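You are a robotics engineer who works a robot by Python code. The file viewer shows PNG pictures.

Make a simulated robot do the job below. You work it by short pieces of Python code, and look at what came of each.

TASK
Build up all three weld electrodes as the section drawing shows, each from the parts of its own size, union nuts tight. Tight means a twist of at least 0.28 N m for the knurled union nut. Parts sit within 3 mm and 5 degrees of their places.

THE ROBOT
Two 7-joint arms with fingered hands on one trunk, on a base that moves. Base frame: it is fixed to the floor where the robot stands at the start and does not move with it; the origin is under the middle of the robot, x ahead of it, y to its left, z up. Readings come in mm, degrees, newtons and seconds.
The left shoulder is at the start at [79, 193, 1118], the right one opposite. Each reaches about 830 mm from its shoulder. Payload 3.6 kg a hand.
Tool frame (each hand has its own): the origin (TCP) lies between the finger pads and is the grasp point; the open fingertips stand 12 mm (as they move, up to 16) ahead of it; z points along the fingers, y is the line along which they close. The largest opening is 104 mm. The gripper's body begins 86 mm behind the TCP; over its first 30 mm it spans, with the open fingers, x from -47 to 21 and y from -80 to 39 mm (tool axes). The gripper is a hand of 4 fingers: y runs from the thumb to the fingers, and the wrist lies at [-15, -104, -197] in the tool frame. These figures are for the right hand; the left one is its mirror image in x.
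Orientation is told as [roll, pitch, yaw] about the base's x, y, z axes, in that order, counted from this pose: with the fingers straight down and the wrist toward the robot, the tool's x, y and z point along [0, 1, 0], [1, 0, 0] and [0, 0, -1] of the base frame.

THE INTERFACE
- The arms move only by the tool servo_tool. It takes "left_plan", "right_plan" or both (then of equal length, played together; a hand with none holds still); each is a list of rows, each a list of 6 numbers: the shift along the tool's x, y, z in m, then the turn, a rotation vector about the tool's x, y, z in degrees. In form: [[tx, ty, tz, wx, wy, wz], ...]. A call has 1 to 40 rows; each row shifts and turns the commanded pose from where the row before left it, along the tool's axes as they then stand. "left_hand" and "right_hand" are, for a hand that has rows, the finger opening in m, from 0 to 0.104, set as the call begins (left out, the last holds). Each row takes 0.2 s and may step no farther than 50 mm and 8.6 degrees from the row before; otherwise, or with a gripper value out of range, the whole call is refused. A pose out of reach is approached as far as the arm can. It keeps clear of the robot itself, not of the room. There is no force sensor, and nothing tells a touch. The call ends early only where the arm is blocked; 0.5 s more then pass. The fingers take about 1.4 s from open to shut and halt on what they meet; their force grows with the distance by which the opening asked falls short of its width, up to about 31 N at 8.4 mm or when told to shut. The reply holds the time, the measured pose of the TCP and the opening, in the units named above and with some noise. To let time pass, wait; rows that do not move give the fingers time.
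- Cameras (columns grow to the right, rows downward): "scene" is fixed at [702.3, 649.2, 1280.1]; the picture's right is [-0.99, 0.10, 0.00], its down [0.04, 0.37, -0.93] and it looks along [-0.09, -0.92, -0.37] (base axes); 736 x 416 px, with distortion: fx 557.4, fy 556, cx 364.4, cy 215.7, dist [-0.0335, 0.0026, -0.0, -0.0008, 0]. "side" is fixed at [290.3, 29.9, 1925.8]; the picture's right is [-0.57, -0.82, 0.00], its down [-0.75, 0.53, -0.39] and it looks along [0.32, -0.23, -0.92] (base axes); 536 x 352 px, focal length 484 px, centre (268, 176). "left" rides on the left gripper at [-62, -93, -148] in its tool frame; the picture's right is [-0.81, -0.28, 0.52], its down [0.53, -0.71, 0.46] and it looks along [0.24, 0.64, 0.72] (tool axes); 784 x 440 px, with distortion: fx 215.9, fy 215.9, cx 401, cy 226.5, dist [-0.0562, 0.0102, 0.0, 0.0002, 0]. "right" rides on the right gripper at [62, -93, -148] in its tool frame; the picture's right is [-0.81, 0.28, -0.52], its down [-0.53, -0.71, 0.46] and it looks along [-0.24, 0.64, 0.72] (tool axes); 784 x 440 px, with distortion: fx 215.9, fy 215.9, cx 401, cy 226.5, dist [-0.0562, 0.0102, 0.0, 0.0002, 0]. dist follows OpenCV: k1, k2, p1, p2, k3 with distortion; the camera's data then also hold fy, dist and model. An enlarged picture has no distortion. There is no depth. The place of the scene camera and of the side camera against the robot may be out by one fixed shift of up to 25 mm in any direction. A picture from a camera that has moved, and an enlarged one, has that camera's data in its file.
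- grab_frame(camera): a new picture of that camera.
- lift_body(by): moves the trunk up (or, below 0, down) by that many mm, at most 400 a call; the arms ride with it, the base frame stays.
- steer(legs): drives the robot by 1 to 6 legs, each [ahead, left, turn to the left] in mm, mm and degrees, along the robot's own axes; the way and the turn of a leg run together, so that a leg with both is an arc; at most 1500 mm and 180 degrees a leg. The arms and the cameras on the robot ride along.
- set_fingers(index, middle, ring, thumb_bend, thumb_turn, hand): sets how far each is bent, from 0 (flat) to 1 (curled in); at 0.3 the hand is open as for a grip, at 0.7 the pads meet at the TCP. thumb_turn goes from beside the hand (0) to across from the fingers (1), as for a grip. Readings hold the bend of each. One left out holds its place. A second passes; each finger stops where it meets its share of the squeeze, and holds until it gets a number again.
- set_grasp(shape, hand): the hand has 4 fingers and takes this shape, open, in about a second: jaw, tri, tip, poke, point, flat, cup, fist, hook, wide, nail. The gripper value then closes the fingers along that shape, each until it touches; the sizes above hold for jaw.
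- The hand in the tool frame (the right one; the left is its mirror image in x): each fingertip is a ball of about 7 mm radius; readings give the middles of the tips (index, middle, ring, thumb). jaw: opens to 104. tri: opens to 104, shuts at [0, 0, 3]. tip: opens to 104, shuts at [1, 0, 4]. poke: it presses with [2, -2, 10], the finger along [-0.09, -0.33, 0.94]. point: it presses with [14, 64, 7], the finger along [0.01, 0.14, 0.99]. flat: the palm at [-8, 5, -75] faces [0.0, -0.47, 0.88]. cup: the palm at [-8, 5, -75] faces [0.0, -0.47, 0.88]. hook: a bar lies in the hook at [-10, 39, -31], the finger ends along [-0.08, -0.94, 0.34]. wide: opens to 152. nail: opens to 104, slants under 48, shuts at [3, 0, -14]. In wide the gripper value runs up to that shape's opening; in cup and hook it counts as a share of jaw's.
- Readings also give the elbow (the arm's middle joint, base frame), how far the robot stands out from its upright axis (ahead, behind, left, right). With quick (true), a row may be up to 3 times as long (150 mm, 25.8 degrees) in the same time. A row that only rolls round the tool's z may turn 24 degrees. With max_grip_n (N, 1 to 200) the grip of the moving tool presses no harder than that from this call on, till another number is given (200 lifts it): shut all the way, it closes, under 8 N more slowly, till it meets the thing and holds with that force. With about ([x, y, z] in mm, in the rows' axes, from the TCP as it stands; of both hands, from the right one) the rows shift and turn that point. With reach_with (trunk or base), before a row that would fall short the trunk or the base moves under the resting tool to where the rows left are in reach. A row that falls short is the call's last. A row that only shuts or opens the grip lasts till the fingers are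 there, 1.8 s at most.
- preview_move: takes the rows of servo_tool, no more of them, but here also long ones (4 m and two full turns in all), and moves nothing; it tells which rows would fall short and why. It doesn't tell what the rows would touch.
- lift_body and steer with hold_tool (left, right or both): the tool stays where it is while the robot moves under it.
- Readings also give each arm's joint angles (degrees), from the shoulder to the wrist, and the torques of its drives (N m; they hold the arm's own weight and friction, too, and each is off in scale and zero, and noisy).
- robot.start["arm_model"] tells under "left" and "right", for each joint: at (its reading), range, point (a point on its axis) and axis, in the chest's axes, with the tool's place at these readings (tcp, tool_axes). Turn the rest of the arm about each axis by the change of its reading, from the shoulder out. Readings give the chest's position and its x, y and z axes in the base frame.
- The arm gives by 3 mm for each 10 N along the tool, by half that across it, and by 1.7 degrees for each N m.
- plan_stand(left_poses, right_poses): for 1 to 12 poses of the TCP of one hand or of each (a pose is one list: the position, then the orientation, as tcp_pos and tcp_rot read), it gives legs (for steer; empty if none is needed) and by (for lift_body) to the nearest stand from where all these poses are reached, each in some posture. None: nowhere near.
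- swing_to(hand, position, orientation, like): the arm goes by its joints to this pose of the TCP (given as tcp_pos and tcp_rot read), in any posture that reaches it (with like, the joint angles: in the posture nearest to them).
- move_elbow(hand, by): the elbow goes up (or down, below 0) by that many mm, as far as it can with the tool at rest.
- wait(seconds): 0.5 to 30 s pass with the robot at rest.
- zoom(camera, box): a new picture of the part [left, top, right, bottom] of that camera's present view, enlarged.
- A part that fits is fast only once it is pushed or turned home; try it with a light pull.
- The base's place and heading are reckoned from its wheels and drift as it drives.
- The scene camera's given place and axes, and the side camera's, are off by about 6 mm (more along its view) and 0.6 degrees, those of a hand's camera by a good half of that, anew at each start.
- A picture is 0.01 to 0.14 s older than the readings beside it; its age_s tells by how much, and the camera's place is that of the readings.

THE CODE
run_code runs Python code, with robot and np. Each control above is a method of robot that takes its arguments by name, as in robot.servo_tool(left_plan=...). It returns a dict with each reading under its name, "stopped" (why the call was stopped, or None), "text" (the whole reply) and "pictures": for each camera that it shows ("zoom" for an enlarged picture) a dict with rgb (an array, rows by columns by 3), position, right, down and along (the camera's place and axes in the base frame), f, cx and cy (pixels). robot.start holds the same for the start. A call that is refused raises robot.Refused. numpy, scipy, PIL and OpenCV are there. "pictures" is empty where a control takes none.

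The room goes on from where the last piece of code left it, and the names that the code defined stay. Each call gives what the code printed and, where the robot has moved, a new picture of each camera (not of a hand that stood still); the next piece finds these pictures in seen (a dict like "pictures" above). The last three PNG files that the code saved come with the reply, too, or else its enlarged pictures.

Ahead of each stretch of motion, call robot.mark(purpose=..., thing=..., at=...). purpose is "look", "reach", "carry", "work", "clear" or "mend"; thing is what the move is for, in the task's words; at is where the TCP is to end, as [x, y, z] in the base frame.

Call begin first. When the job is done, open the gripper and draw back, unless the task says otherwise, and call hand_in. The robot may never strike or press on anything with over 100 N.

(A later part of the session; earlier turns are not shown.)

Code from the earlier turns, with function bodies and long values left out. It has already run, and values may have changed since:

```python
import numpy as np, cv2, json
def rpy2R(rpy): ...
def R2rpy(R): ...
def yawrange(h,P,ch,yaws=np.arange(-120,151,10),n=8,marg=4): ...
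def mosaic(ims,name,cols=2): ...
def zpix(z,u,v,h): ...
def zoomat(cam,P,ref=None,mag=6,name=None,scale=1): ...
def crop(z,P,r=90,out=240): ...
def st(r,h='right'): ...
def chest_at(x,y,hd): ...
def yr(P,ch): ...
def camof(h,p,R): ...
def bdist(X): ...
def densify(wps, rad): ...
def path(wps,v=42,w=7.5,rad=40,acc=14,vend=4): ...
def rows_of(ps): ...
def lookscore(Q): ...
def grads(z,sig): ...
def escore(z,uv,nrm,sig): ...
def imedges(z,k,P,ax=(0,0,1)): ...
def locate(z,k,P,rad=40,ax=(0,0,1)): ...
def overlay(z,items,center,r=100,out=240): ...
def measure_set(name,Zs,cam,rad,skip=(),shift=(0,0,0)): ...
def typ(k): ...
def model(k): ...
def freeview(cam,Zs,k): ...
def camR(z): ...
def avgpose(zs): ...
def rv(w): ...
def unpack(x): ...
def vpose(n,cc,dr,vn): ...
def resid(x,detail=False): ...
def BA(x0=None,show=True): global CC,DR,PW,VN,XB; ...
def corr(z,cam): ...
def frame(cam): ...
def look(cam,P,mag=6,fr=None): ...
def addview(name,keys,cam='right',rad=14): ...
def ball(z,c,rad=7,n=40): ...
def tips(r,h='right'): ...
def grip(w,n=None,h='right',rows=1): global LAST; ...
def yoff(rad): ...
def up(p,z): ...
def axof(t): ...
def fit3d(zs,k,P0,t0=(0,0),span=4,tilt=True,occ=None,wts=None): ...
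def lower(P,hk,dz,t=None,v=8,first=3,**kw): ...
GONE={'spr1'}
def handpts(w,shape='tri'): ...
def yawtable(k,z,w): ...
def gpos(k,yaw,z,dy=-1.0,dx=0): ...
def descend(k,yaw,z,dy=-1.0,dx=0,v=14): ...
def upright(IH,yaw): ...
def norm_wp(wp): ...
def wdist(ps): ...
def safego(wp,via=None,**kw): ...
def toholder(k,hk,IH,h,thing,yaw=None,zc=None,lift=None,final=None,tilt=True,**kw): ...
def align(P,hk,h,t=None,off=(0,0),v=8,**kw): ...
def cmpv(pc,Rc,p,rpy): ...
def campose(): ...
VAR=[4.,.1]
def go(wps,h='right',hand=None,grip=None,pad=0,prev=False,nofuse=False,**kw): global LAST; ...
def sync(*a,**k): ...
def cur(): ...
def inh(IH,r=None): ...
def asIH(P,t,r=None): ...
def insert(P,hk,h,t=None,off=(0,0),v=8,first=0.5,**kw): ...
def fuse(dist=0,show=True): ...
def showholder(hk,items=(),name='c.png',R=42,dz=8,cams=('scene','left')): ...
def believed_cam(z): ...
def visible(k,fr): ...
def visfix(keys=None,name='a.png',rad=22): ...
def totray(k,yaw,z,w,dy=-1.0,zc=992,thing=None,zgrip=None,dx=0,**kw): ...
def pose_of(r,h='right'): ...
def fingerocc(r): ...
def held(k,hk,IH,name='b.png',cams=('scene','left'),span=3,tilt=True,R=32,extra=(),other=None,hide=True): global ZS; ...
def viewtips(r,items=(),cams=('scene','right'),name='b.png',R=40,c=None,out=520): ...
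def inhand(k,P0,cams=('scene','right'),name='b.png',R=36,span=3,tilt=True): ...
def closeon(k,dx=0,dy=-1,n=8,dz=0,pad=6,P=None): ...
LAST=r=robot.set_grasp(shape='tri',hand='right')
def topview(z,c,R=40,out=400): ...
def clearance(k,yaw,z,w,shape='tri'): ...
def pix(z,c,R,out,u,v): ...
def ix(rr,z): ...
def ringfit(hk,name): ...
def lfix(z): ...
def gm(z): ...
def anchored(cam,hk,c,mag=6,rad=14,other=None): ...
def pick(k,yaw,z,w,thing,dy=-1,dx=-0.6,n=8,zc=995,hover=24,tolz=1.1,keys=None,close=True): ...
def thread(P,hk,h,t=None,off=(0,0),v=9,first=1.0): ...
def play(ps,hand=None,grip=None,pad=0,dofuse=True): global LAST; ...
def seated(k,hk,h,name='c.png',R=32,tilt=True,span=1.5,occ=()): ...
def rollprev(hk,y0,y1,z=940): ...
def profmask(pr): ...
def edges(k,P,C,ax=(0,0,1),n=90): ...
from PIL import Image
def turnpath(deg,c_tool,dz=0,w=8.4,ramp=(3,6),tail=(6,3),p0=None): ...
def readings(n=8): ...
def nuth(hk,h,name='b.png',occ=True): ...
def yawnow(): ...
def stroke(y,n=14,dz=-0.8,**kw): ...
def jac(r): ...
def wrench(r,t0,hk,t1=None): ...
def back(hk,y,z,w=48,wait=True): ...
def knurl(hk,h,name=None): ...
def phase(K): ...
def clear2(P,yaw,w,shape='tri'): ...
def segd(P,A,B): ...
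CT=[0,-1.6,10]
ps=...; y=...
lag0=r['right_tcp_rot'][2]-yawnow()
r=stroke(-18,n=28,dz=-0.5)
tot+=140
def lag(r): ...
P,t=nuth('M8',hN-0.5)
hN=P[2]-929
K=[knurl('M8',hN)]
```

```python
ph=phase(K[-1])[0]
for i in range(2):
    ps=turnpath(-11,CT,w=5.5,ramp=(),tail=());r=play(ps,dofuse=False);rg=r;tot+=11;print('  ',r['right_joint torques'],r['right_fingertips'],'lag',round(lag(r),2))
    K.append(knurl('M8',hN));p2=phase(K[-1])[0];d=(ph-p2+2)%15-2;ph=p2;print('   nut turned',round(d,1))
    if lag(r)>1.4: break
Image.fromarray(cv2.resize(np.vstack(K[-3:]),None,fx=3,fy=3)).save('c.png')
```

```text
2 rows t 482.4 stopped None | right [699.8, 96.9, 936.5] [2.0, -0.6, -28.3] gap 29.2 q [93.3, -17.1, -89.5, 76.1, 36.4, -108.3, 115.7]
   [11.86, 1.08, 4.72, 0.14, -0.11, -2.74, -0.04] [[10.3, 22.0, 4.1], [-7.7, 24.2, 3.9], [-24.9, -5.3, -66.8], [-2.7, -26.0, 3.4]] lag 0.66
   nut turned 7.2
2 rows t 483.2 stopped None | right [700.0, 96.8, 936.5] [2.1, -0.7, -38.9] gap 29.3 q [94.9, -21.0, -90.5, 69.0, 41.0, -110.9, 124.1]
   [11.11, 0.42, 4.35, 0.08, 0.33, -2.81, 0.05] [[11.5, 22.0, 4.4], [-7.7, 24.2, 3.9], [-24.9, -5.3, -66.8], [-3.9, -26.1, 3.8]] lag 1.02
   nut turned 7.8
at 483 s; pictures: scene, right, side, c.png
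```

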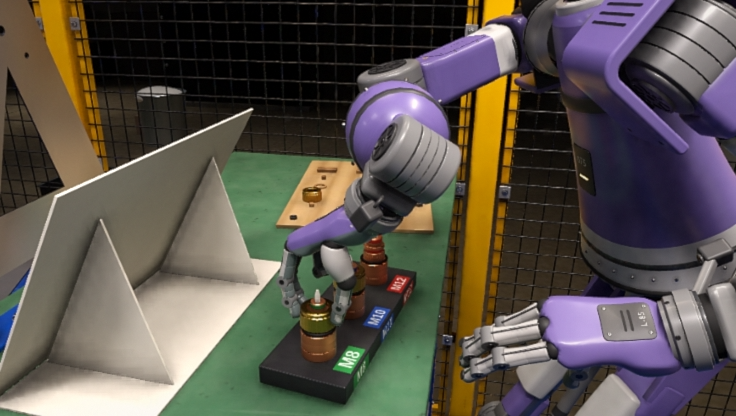

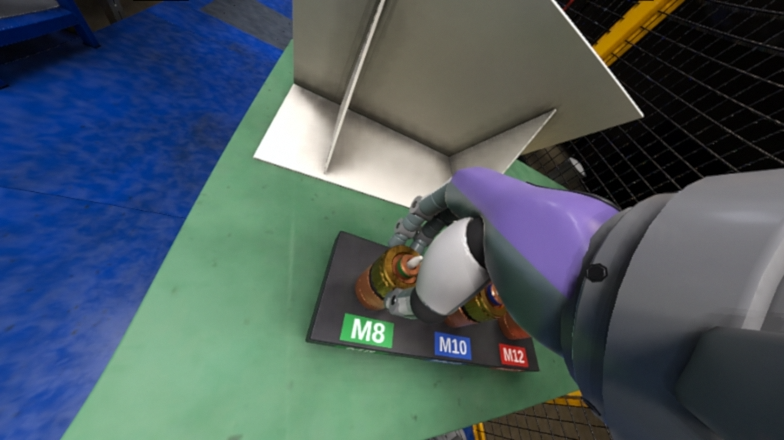

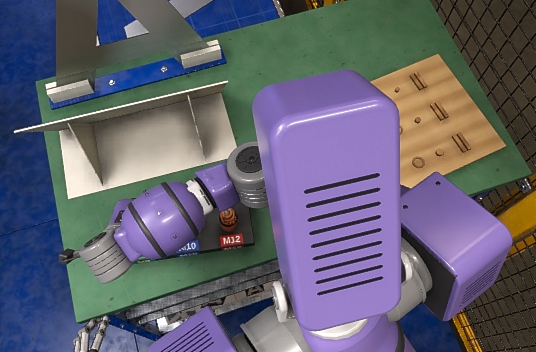

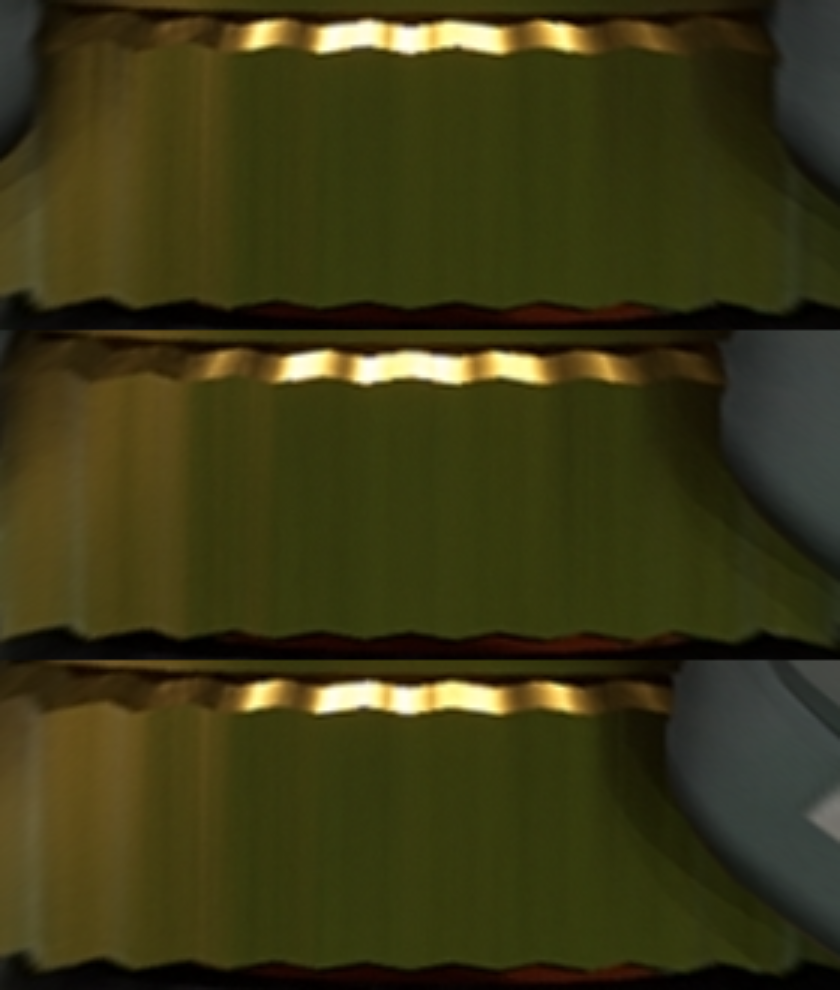

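```python
ps=turnpath(-4,CT,w=4,ramp=(),tail=());tx=robot.preview_move(right_plan=rows_of(ps))['text'].splitlines()[0];print(tx)
if 'short' not in tx:
    r=play(ps,dofuse=False);rg=r;print('  ',r['right_joint torques'],r['right_fingertips'],'lag',round(lag(r),2))
l1=lag(rg);ph=phase(knurl('M8',hN))[0]
robot.mark(purpose='clear',thing='union nut M8',at=[700,95,995])
r=grip(50);print(r['right_joint torques'],'lag',round(l1,2),'->',round(lag(r),2),'twist by give %.2f'%((l1-lag(r))/1.7));W=wrench(rg,r['right_joint torques'],'M8')
print('phase',ph,phase(knurl('M8',hN)));fuse(100);P,t=nuth('M8',hN)
```

```text
every row is in reach
1 rows t 483.8 stopped None | right [699.5, 96.1, 936.9] [2.1, -0.3, -43.3] gap 28.9 q [94.3, -22.2, -89.6, 66.4, 41.1, -112.6, 126.3]
   [12.05, 0.3, 4.74, 0.59, -0.42, -2.02, 0.19] [[10.5, 22.6, 4.1], [-8.6, 22.5, 3.0], [-24.9, -5.3, -66.8], [-2.0, -26.6, 3.6]] lag 0.74
t 485.1 stopped None | right [699.5, 92.2, 935.7] [1.3, -0.4, -44.1] gap 50.4 q [94.2, -22.4, -89.5, 65.7, 41.4, -113.1, 126.5]
   tips [[9.2, 31.8, 3.7], [-7.8, 32.0, 4.4], [-25.3, -6.8, -57.6], [0.0, -33.4, 3.2]] [0.51, 0.51, 0.96, 0.5, 1.0] None
[12.73, -3.74, 5.44, 1.79, -0.56, -0.27, -0.05] lag 0.74 -> -0.16 twist by give 0.53
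   F [-2.6, -11.6, 0.3] M ['1.02', '-0.28', '0.03'] sd Mz 0.19 res ['-0.32', '-0.00', '0.16', '0.00', '-0.04', '-0.01', '-0.00']
phase 5.608399126722986 (np.float64(6.526776363643102), np.float64(0.8193827327962154))
   read-cmd [ 0.2 -1.  -0.6] cam-cmd [ 0.  -2.1  0.1] rot [-0.01, 0.25, -0.17]
nut on M8 [0.12, -0.21, -8.5] tilt [-0.   0.4] 0.132 ([-0.6, 0.0], 0.91)
at 485 s; pictures: scene, right, side, b.png
```

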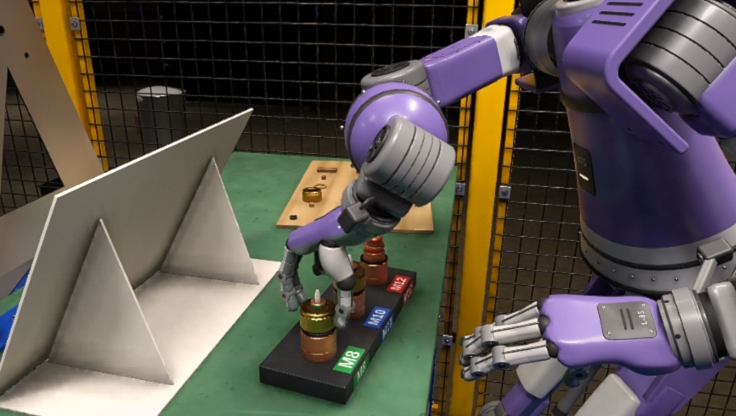

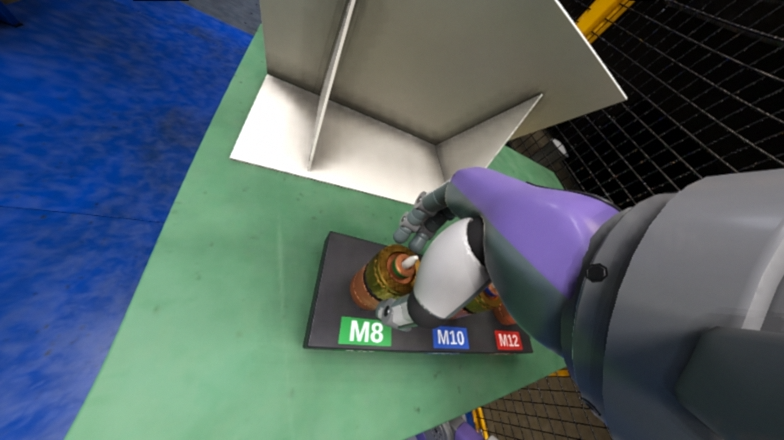

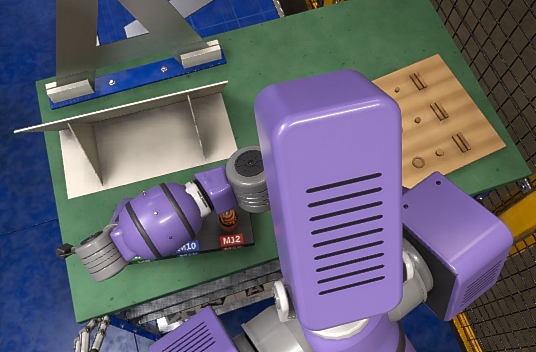

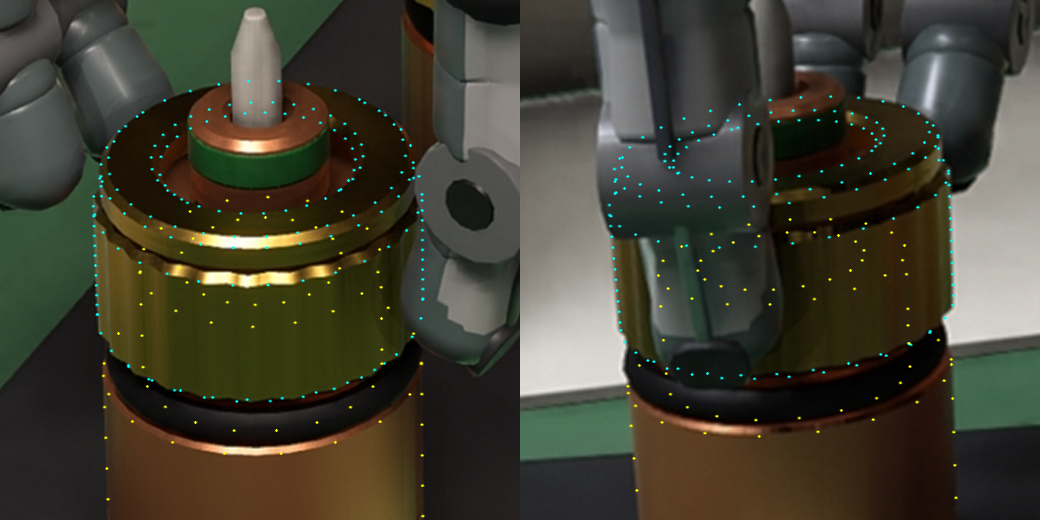

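```python
PW['nutB']=PW['M10']+[0,0,-8.5];PW['nutC']=PW['M8']+[0,0,-8.5];VAR[0]=1.5
print(cur()[0]);visfix(['nutC'],rad=26);print(cur()[0],pose_of(LAST)[0],campose()[0])
viewtips(LAST,[('nutC',PW['nutC'])],R=42,c=PW['M8']+[0,0,4])
```

```text
[699.4  92.3 936.1]
   visfix [0. 0. 0.] []
[699.4  92.3 936.1] [699.5  92.2 935.7] [699.4  91.1 936.3]
at 485 s; pictures: a.png, b.png
```

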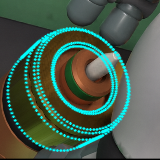

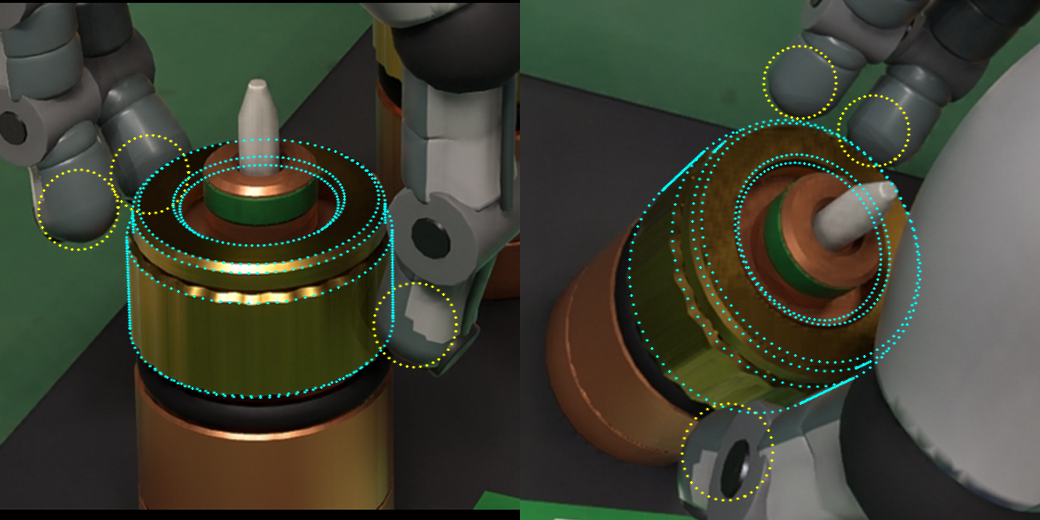

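```python
robot.mark(purpose='work',thing='union nut M8',at=[700,95,935])
CT=[0,-1.0,4]
R=rpy2R([0,0,12]);g=up(PW['M8']-R@CT,934.5);p0,R0_=cur();Rm=rpy2R([0,0,-30]);gm_=up(PW['M8']-Rm@CT,935)
r=go([(gm_,Rm),(g,R)],w=8,v=20,acc=12,vend=6,rad=.3);print(cur()[0],g,r['right_joint torques'])
ph=phase(knurl('M8',hN))[0]
r=stroke(yawnow()-28,n=30,dz=0,w=6,ramp=(3,),tail=(3,));rg=r;print('lag',round(lag(r),2));print(ph,phase(knurl('M8',hN)))
```

```text
9 rows t 487.3 stopped None | right [700.2, 96.2, 934.3] [-0.1, -0.3, 12.2] gap 50.4 q [97.6, -4.1, -93.7, 91.9, 38.1, -85.4, 86.9]
   read-cmd [-0.   0.9 -0.2] cam-cmd [1.5 0.1 1.4] rot [-0.11, -0.36, 0.19]
[700.4  95.5 934.6] [700.2  95.3 934.5] [14.16, -1.55, 6.82, 1.27, -0.61, 0.19, -0.05]
7 rows t 490.0 stopped None | right [700.6, 98.5, 933.9] [-0.2, -0.3, -14.8] gap 28.6 q [95.1, -13.6, -91.4, 81.2, 37.3, -102.1, 106.0]
   torques [13.12, -0.67, 5.92, 1.19, 0.09, -1.97, 0.13] tips [[11.2, 20.7, 3.8], [-9.5, 22.6, 3.1], [-26.4, -4.7, -66.7], [-9.2, -24.3, 2.0]]
lag 1.11
6.379271186814283 (np.float64(3.065863561515354), np.float64(0.8196055025028348))
at 490 s; pictures: scene, right, side, 1347_zoom.png, 1350_zoom.png
```

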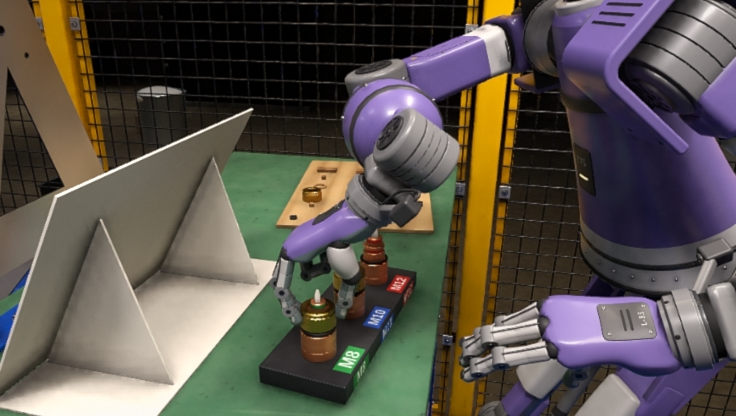

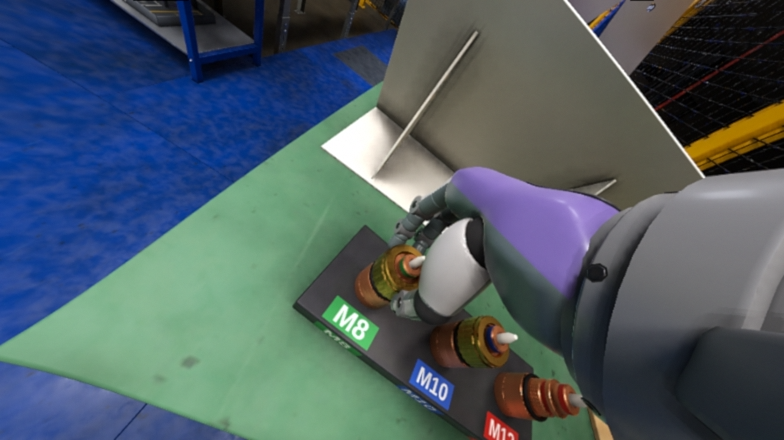

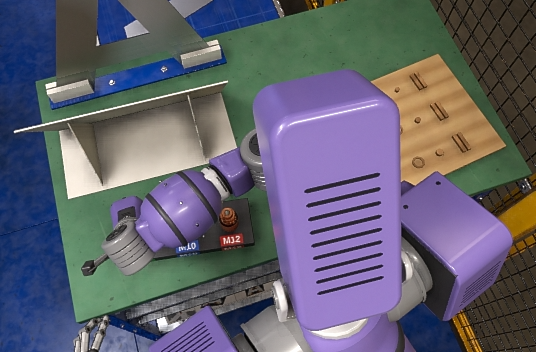

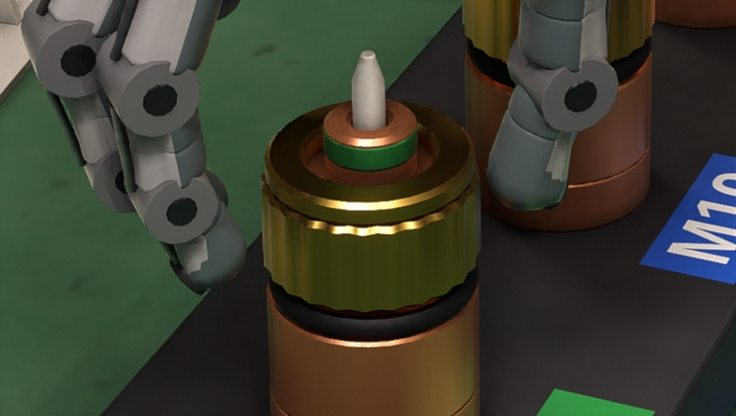

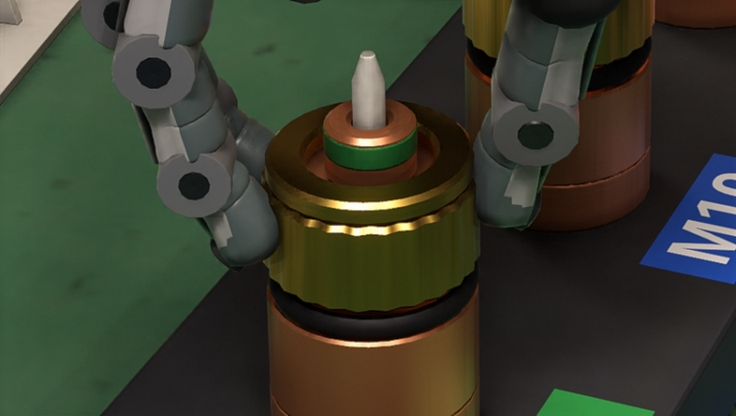

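```python
l1=lag(rg)
robot.mark(purpose='clear',thing='union nut M8',at=[700,95,995])
r=grip(52);print(r['right_joint torques'],'lag',round(l1,2),'->',round(lag(r),2),'twist by give %.2f'%((l1-lag(r))/1.7));W=wrench(rg,r['right_joint torques'],'M8')
print('phase',phase(knurl('M8',hN)));fuse(100);P,t=nuth('M8',hN)
```

```text
t 491.5 stopped None | right [699.5, 95.2, 934.6] [-0.2, -0.2, -16.1] gap 52.4 q [94.9, -13.7, -91.2, 80.9, 37.5, -103.0, 106.7]
   tips [[8.8, 33.4, 3.4], [-9.1, 33.4, 4.7], [-24.7, -6.9, -55.8], [-1.3, -33.7, 3.0]] [0.5, 0.5, 0.95, 0.49, 1.0] None
[13.47, -3.02, 6.3, 1.83, -0.66, -0.07, -0.04] lag 1.11 -> -0.2 twist by give 0.77
   F [-3.3, -7.0, 2.4] M ['0.03', '0.23', '-0.60'] sd Mz 0.16 res ['-0.06', '0.00', '0.03', '0.00', '-0.01', '-0.00', '-0.00']
phase (np.float64(3.0242458675832795), np.float64(0.8494932061883802))
   read-cmd [-0.9  0.2 -0. ] cam-cmd [-0.4 -0.7  0.5] rot [-0.23, -0.1, -0.2]
nut on M8 [-0.05, -0.06, -8.45] tilt [0.2 0.2] 0.141 ([-0.6, -0.2], 0.92)
at 491 s; pictures: scene, right, side, b.png
```

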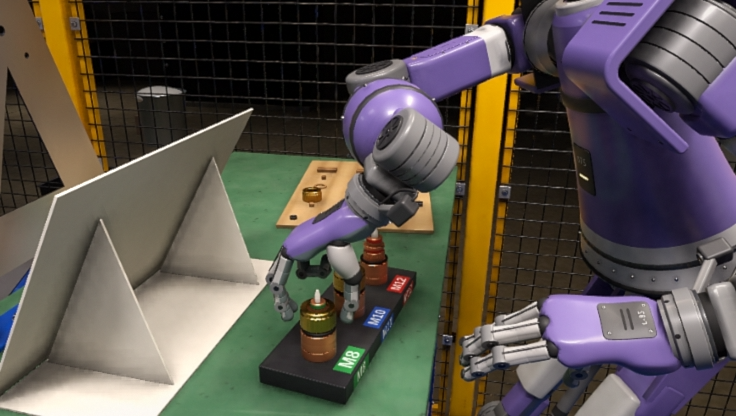

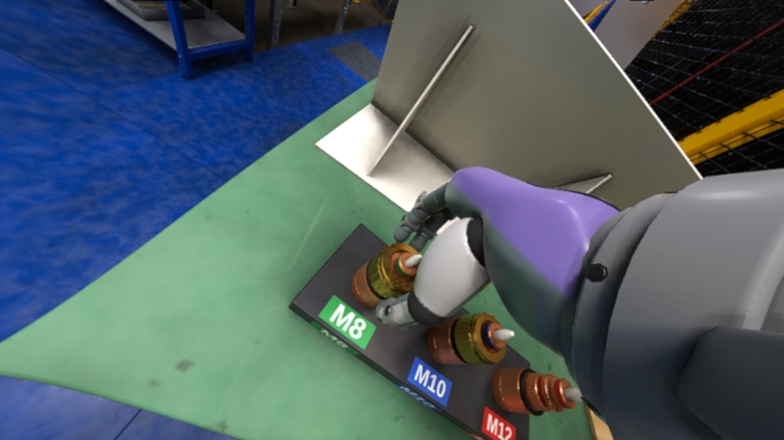

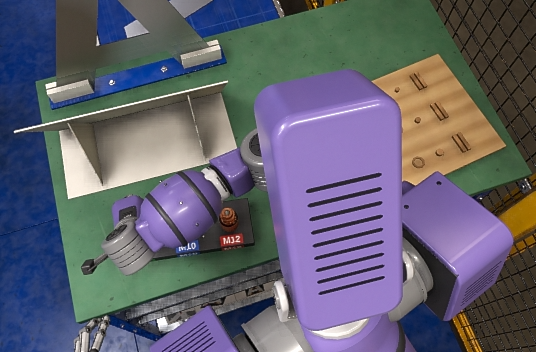

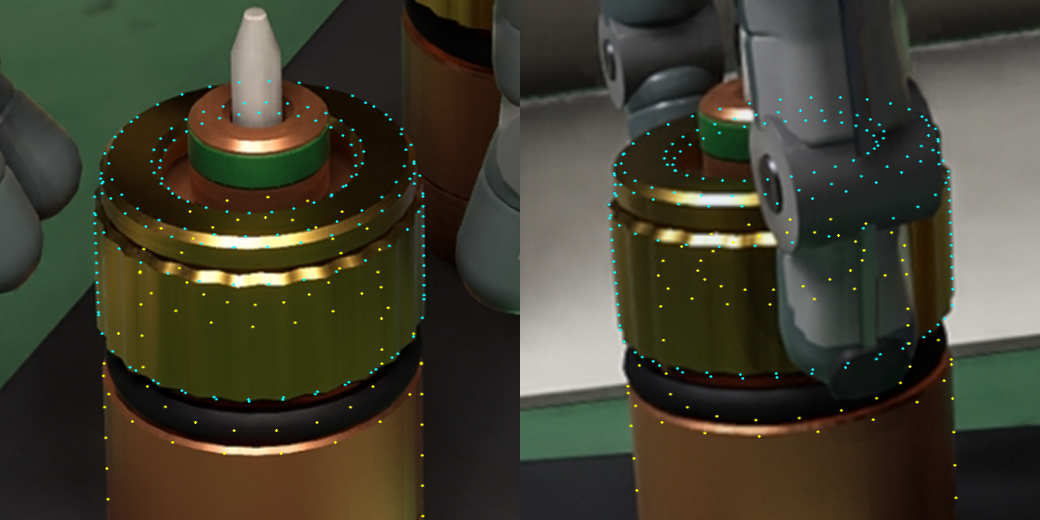

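```python
IH=pick('nutA',10,875.0,54,'union nut for M12',dy=-1.2,dx=-0.2,n=14,hover=32,tolz=1.8,keys=['nutA']);print(IH)
```

```text
20 rows t 495.8 stopped None | right [702.2, -497.4, 906.0] [-0.1, 0.2, 10.1] gap 53.5 q [97.5, 88.9, -98.3, 107.3, 71.1, -32.1, 17.5]
   read-cmd [ 2.7 -1.1 -1. ] cam-cmd [ 2.4 -0.2 -0.7] rot [-0.12, 0.18, 0.09]
   visfix [-0.  -0.5  0.1] [('nutA', 0.1)]
4 rows t 497.0 stopped None | right [698.3, -495.9, 874.3] [0.4, 0.1, 9.9] gap 53.5 q [93.7, 87.0, -100.3, 105.1, 67.2, -26.6, 20.9]
   read-cmd [-1.2  0.4 -0.3] cam-cmd [-0.2 -0.9  0.8] rot [0.3, 0.12, -0.06]
   visfix [0. 0. 0.] []
in tool [-0.2 -0.9 14.5] dz -0.3
t 498.5 stopped None | right [698.2, -495.9, 874.5] [0.4, 0.0, 9.9] gap 35.6 q [93.7, 87.1, -100.3, 105.2, 67.2, -26.6, 20.9]
   tips [[9.1, 25.7, 4.2], [-8.4, 24.9, 4.7], [-25.8, -6.4, -60.4], [-0.3, -25.3, 3.3]] [0.56, 0.57, 0.98, 0.56, 1.0] None
nutA moved [-0.5  1.5  1.1] tilt [-0.1  0.3] score 0.106 in tool [ 1.3 -1.2 13.4]
(array([ 1.3, -1.2, 13.4]), array([ 0., -0., -1.]))
at 499 s; pictures: scene, right, side, b.png
```

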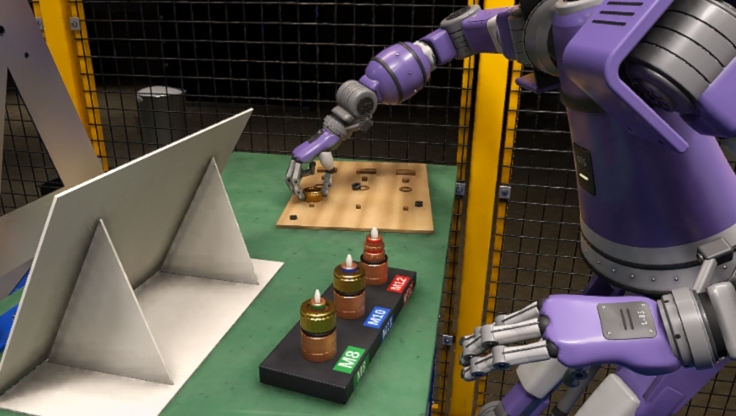

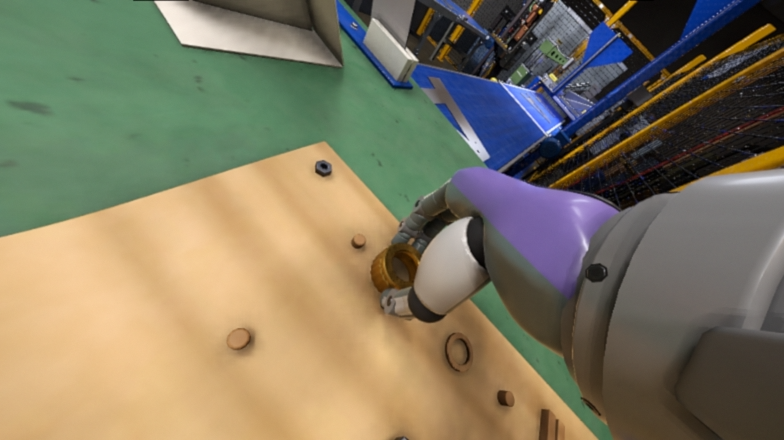

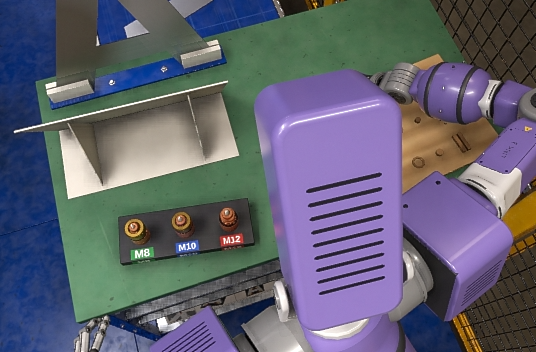

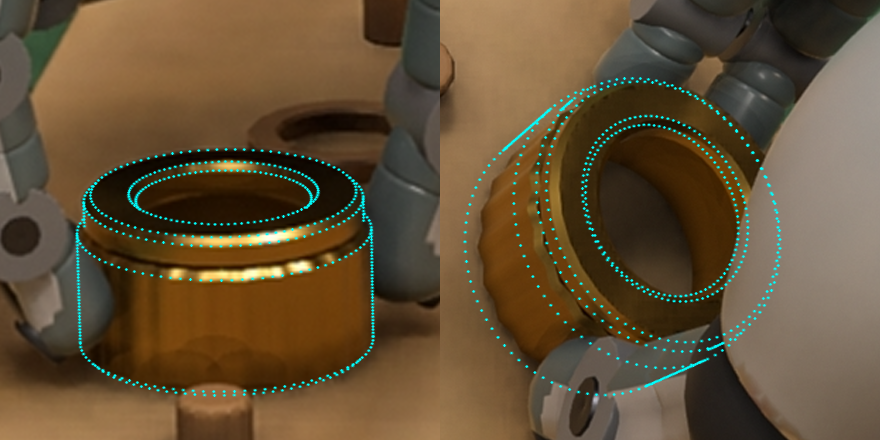

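```python
IH=(np.array([0.0,-1.0,14.3]),np.array([0,0,-1.]))
R=rpy2R([0,0,120]);g=PW['M12']+[0,0,7];ps=path([cur(),(up(cur()[0],1000),cur()[1]),(np.array([580,-200,1000.]),rpy2R([0,0,76])),(up(g,1000),R),(g,R)],v=150,w=25,acc=150,vend=100);ps+=turnpath(-172,CT,p0=(g,R),w=12,ramp=(),tail=())[1:]
print(len(ps),robot.preview_move(right_plan=rows_of(ps))['text'].splitlines()[0])
GONE.add('nutA');g=PW['M12']+[0,0,43]-R@IH[0];p0,R0_=cur()
robot.mark(purpose='carry',thing='union nut for M12',at=up(g,939).round().tolist())
r=safego([(up(p0,935),R0_),([625,-290,995],66),(up(g,1003),R),(g,R)],via=1,rad=[25,130,14],acc=11)
P,t=held('nutA','M12',IH,span=4,extra=[('capR',PW['M12']+[0,0,5.5])])
```

```text
22 every row is in reach
21 rows t 503.1 stopped None | right [609.5, -81.8, 984.8] [0.1, 0.1, 119.8] gap 33.0 q [104.0, 35.3, -88.6, 111.5, 110.0, -63.6, -50.1]
   read-cmd [-1.3  1.8 -1.5] cam-cmd [-1.   1.  -0.2] rot [-0.1, 0.05, -0.28]
nutA rel holder [-2.15, 1.01, 42.75] tilt [-0.7 -0.2] score 0.140 in tool [ 1.1 -0.6 13.8] ['', ([0.8, -0.1], 0.98)]
at 503 s; pictures: scene, right, side, b.png
```

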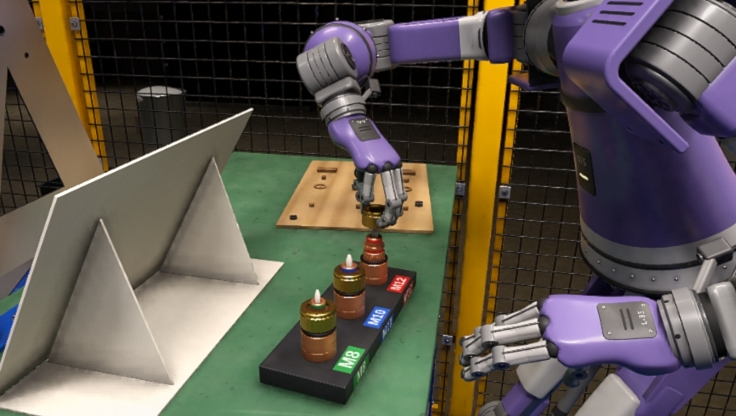

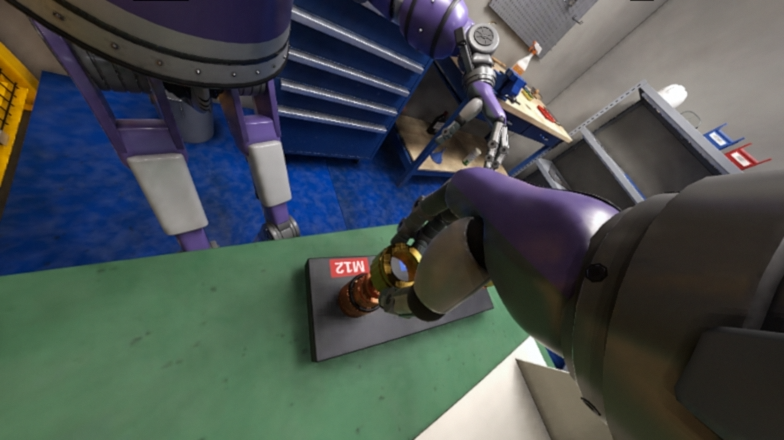

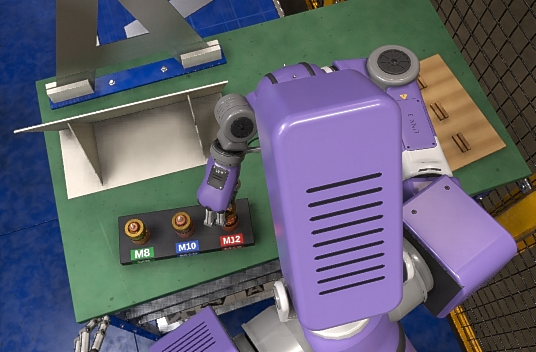

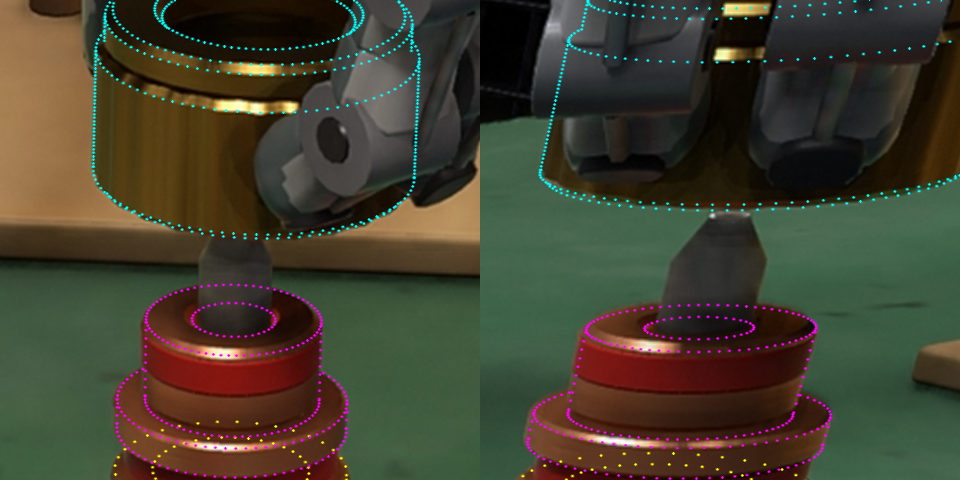

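```python
IH=asIH(P,[0,0]);r=thread(P,'M12',12.5,t=np.array([-0.5,-0.3]))
P,t=held('nutA','M12',IH,extra=[('capR',PW['M12']+[0,0,5.5])])
```

```text
7 rows t 504.8 stopped None | right [612.1, -83.7, 956.0] [0.1, 0.0, 120.2] gap 32.9 q [100.7, 34.9, -89.9, 109.7, 107.6, -62.4, -52.9]
   read-cmd [-0.  -0.4  0.7] cam-cmd [0.1 0.1 0.5] rot [0.3, -0.48, 0.41]
nutA rel holder [0.84, 0.4, 13.25] tilt [-0.9 -0.2] score 0.105 in tool [ 0.2 -0.6 13.3] ['', ([0.7, 0.3], 0.97)]
at 505 s; pictures: scene, right, side, b.png
```

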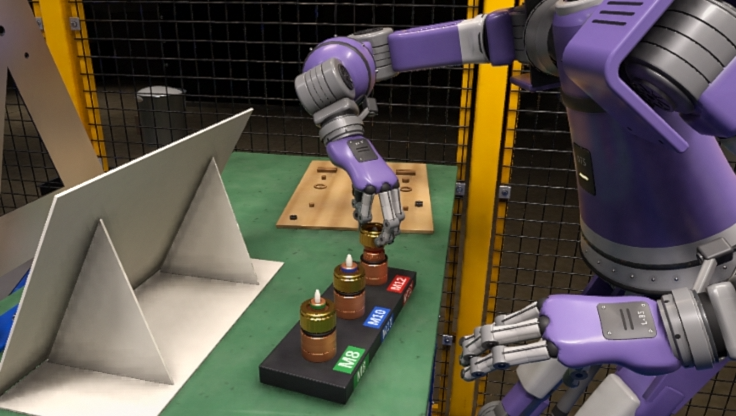

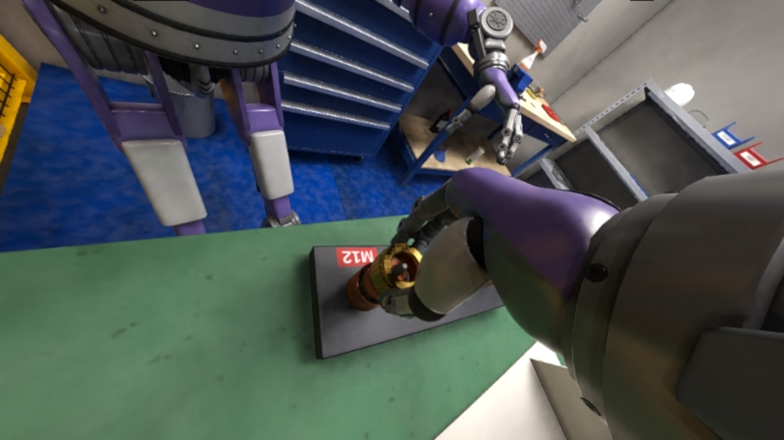

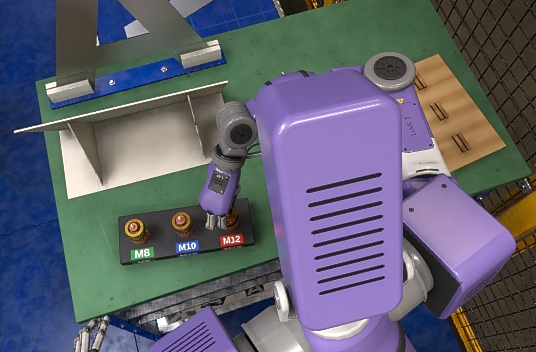

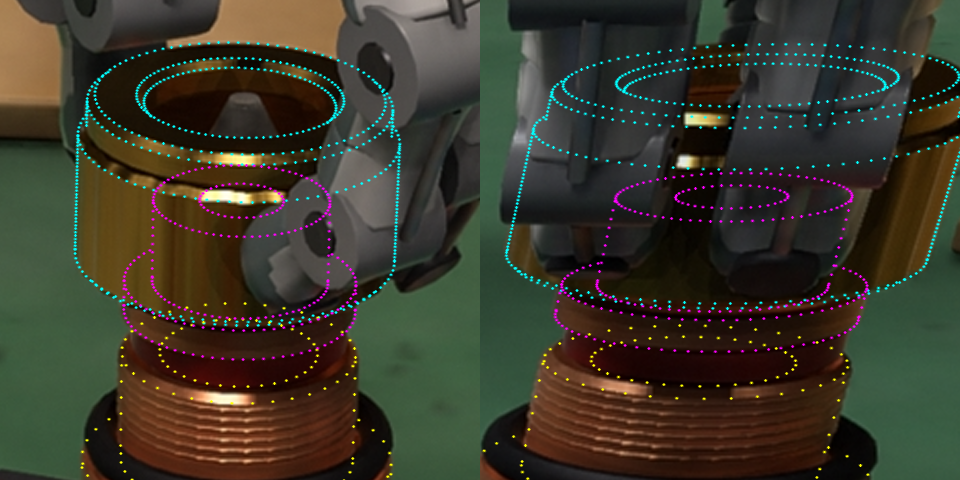

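```python
IH=asIH(P,[0,0]);r=thread(P,'M12',2.2,t=np.array([-0.8,-0.3]),off=(0,0),v=5)
P,t=held('nutA','M12',IH,extra=[('capR',PW['M12']+[0,0,5.5])])
```

```text
5 rows t 506.1 stopped None | right [611.3, -83.2, 945.6] [1.2, -0.2, 120.2] gap 32.9 q [99.4, 34.4, -90.3, 108.4, 107.5, -62.5, -53.7]
   read-cmd [-0.2  0.5  1.1] cam-cmd [-0.3 -0.3  1.8] rot [0.13, 0.02, 0.15]
nutA rel holder [-0.3, 0.13, 2.1] tilt [0.2 0.2] score 0.095 in tool [ 0.3 -0.4 14. ] ['', ([0.7, 0.3], 0.96)]
at 506 s; pictures: scene, right, side, b.png
```

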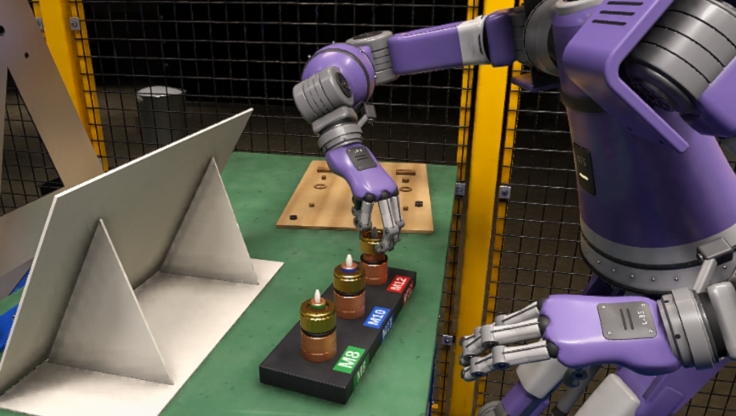

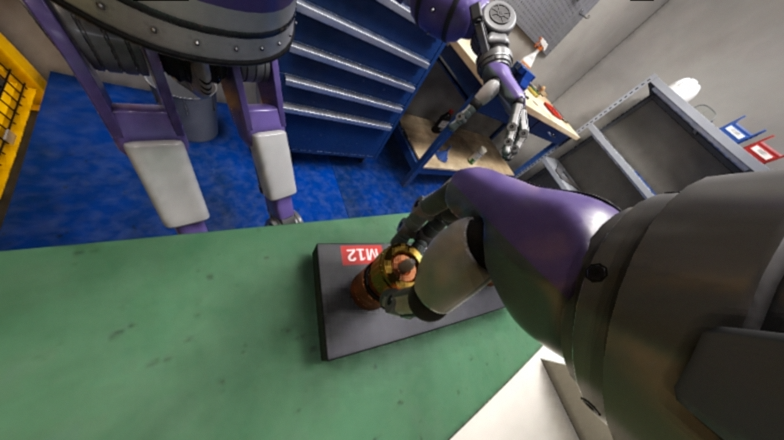

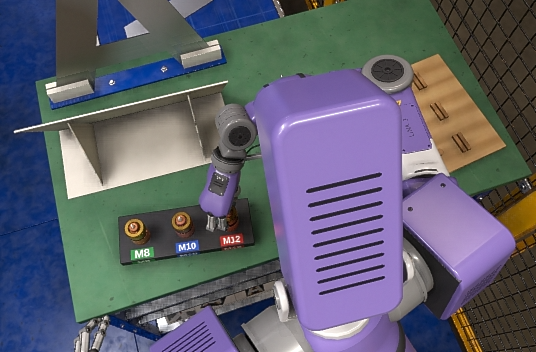

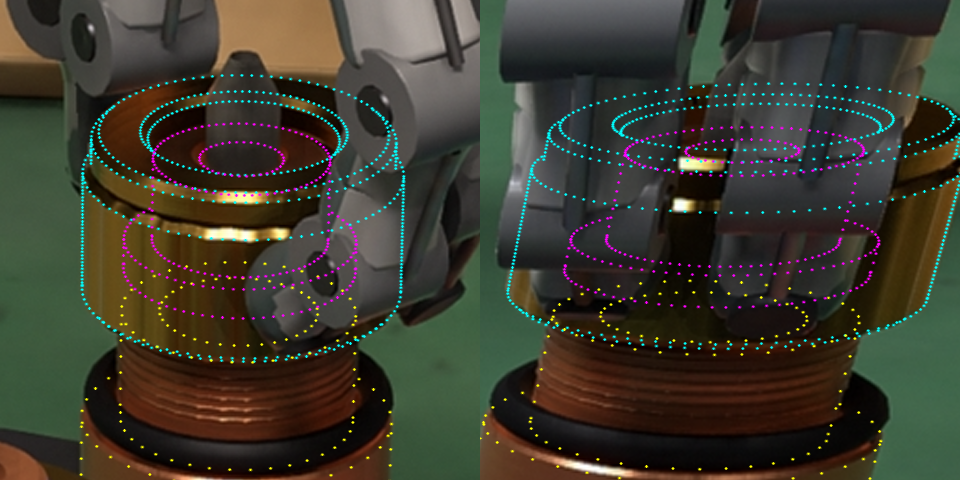

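```python
IH=asIH(P,[0,0]);r=insert(P,'M12',-5.7,off=(-0.1,0),v=3.5,first=0.8,nofuse=True);print(r['right_joint torques'])
P,t=held('nutA','M12',IH,name='a.png')
if abs(P[2]-929+3.9)<0.5 and np.abs(t).max()<1.3:
    CT=[0.2,-0.6,10];ps=turnpath(-52-yawnow(),CT,dz=-0.5);tx=robot.preview_move(right_plan=rows_of(ps))['text'].splitlines()[0];print(tx)
    if 'short' not in tx:
        robot.mark(purpose='work',thing='union nut M12',at=ps[-1][0].round().tolist())
        tot=yawnow()+52;h0=P[2]-929;r=play(ps,dofuse=False);print(r['right_joint torques'],r['right_fingertips'])
        P,t=nuth('M12',-4.6);hN=P[2]-929;print(tot,'drop',h0-hN)
```

```text
3 rows t 507.0 stopped None | right [612.0, -82.9, 938.9] [1.2, -0.3, 120.2] gap 33.3 q [98.6, 34.3, -90.5, 108.0, 106.9, -62.1, -54.1]
[11.87, 0.13, 5.97, 1.29, 0.32, 0.24, -0.09]
nutA rel holder [0.09, -0.08, -3.79] tilt [-0.2  0.5] score 0.079 in tool [ 0.2 -0.6 12.1] ['', ([1.2, 0.7], 0.95)]
every row is in reach
23 rows t 511.9 stopped None | right [610.9, -84.5, 939.1] [1.3, -0.1, -52.6] gap 33.3 q [107.1, 5.5, -104.2, 117.7, 68.4, -115.4, 165.6]
[11.99, 1.44, 5.06, 1.34, 0.76, -1.33, -0.15] [[8.5, 24.0, 4.3], [-9.1, 22.8, 4.1], [-24.9, -5.3, -66.9], [-0.5, -27.3, 2.7]]
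nut on M12 [-0.08, -0.39, -4.67] tilt [0.1 0.2] 0.105 ([2.3, 1.2], 0.96)
172.03588642227848 drop 0.8795672210765133
at 512 s; pictures: scene, right, side, a.png, b.png
```

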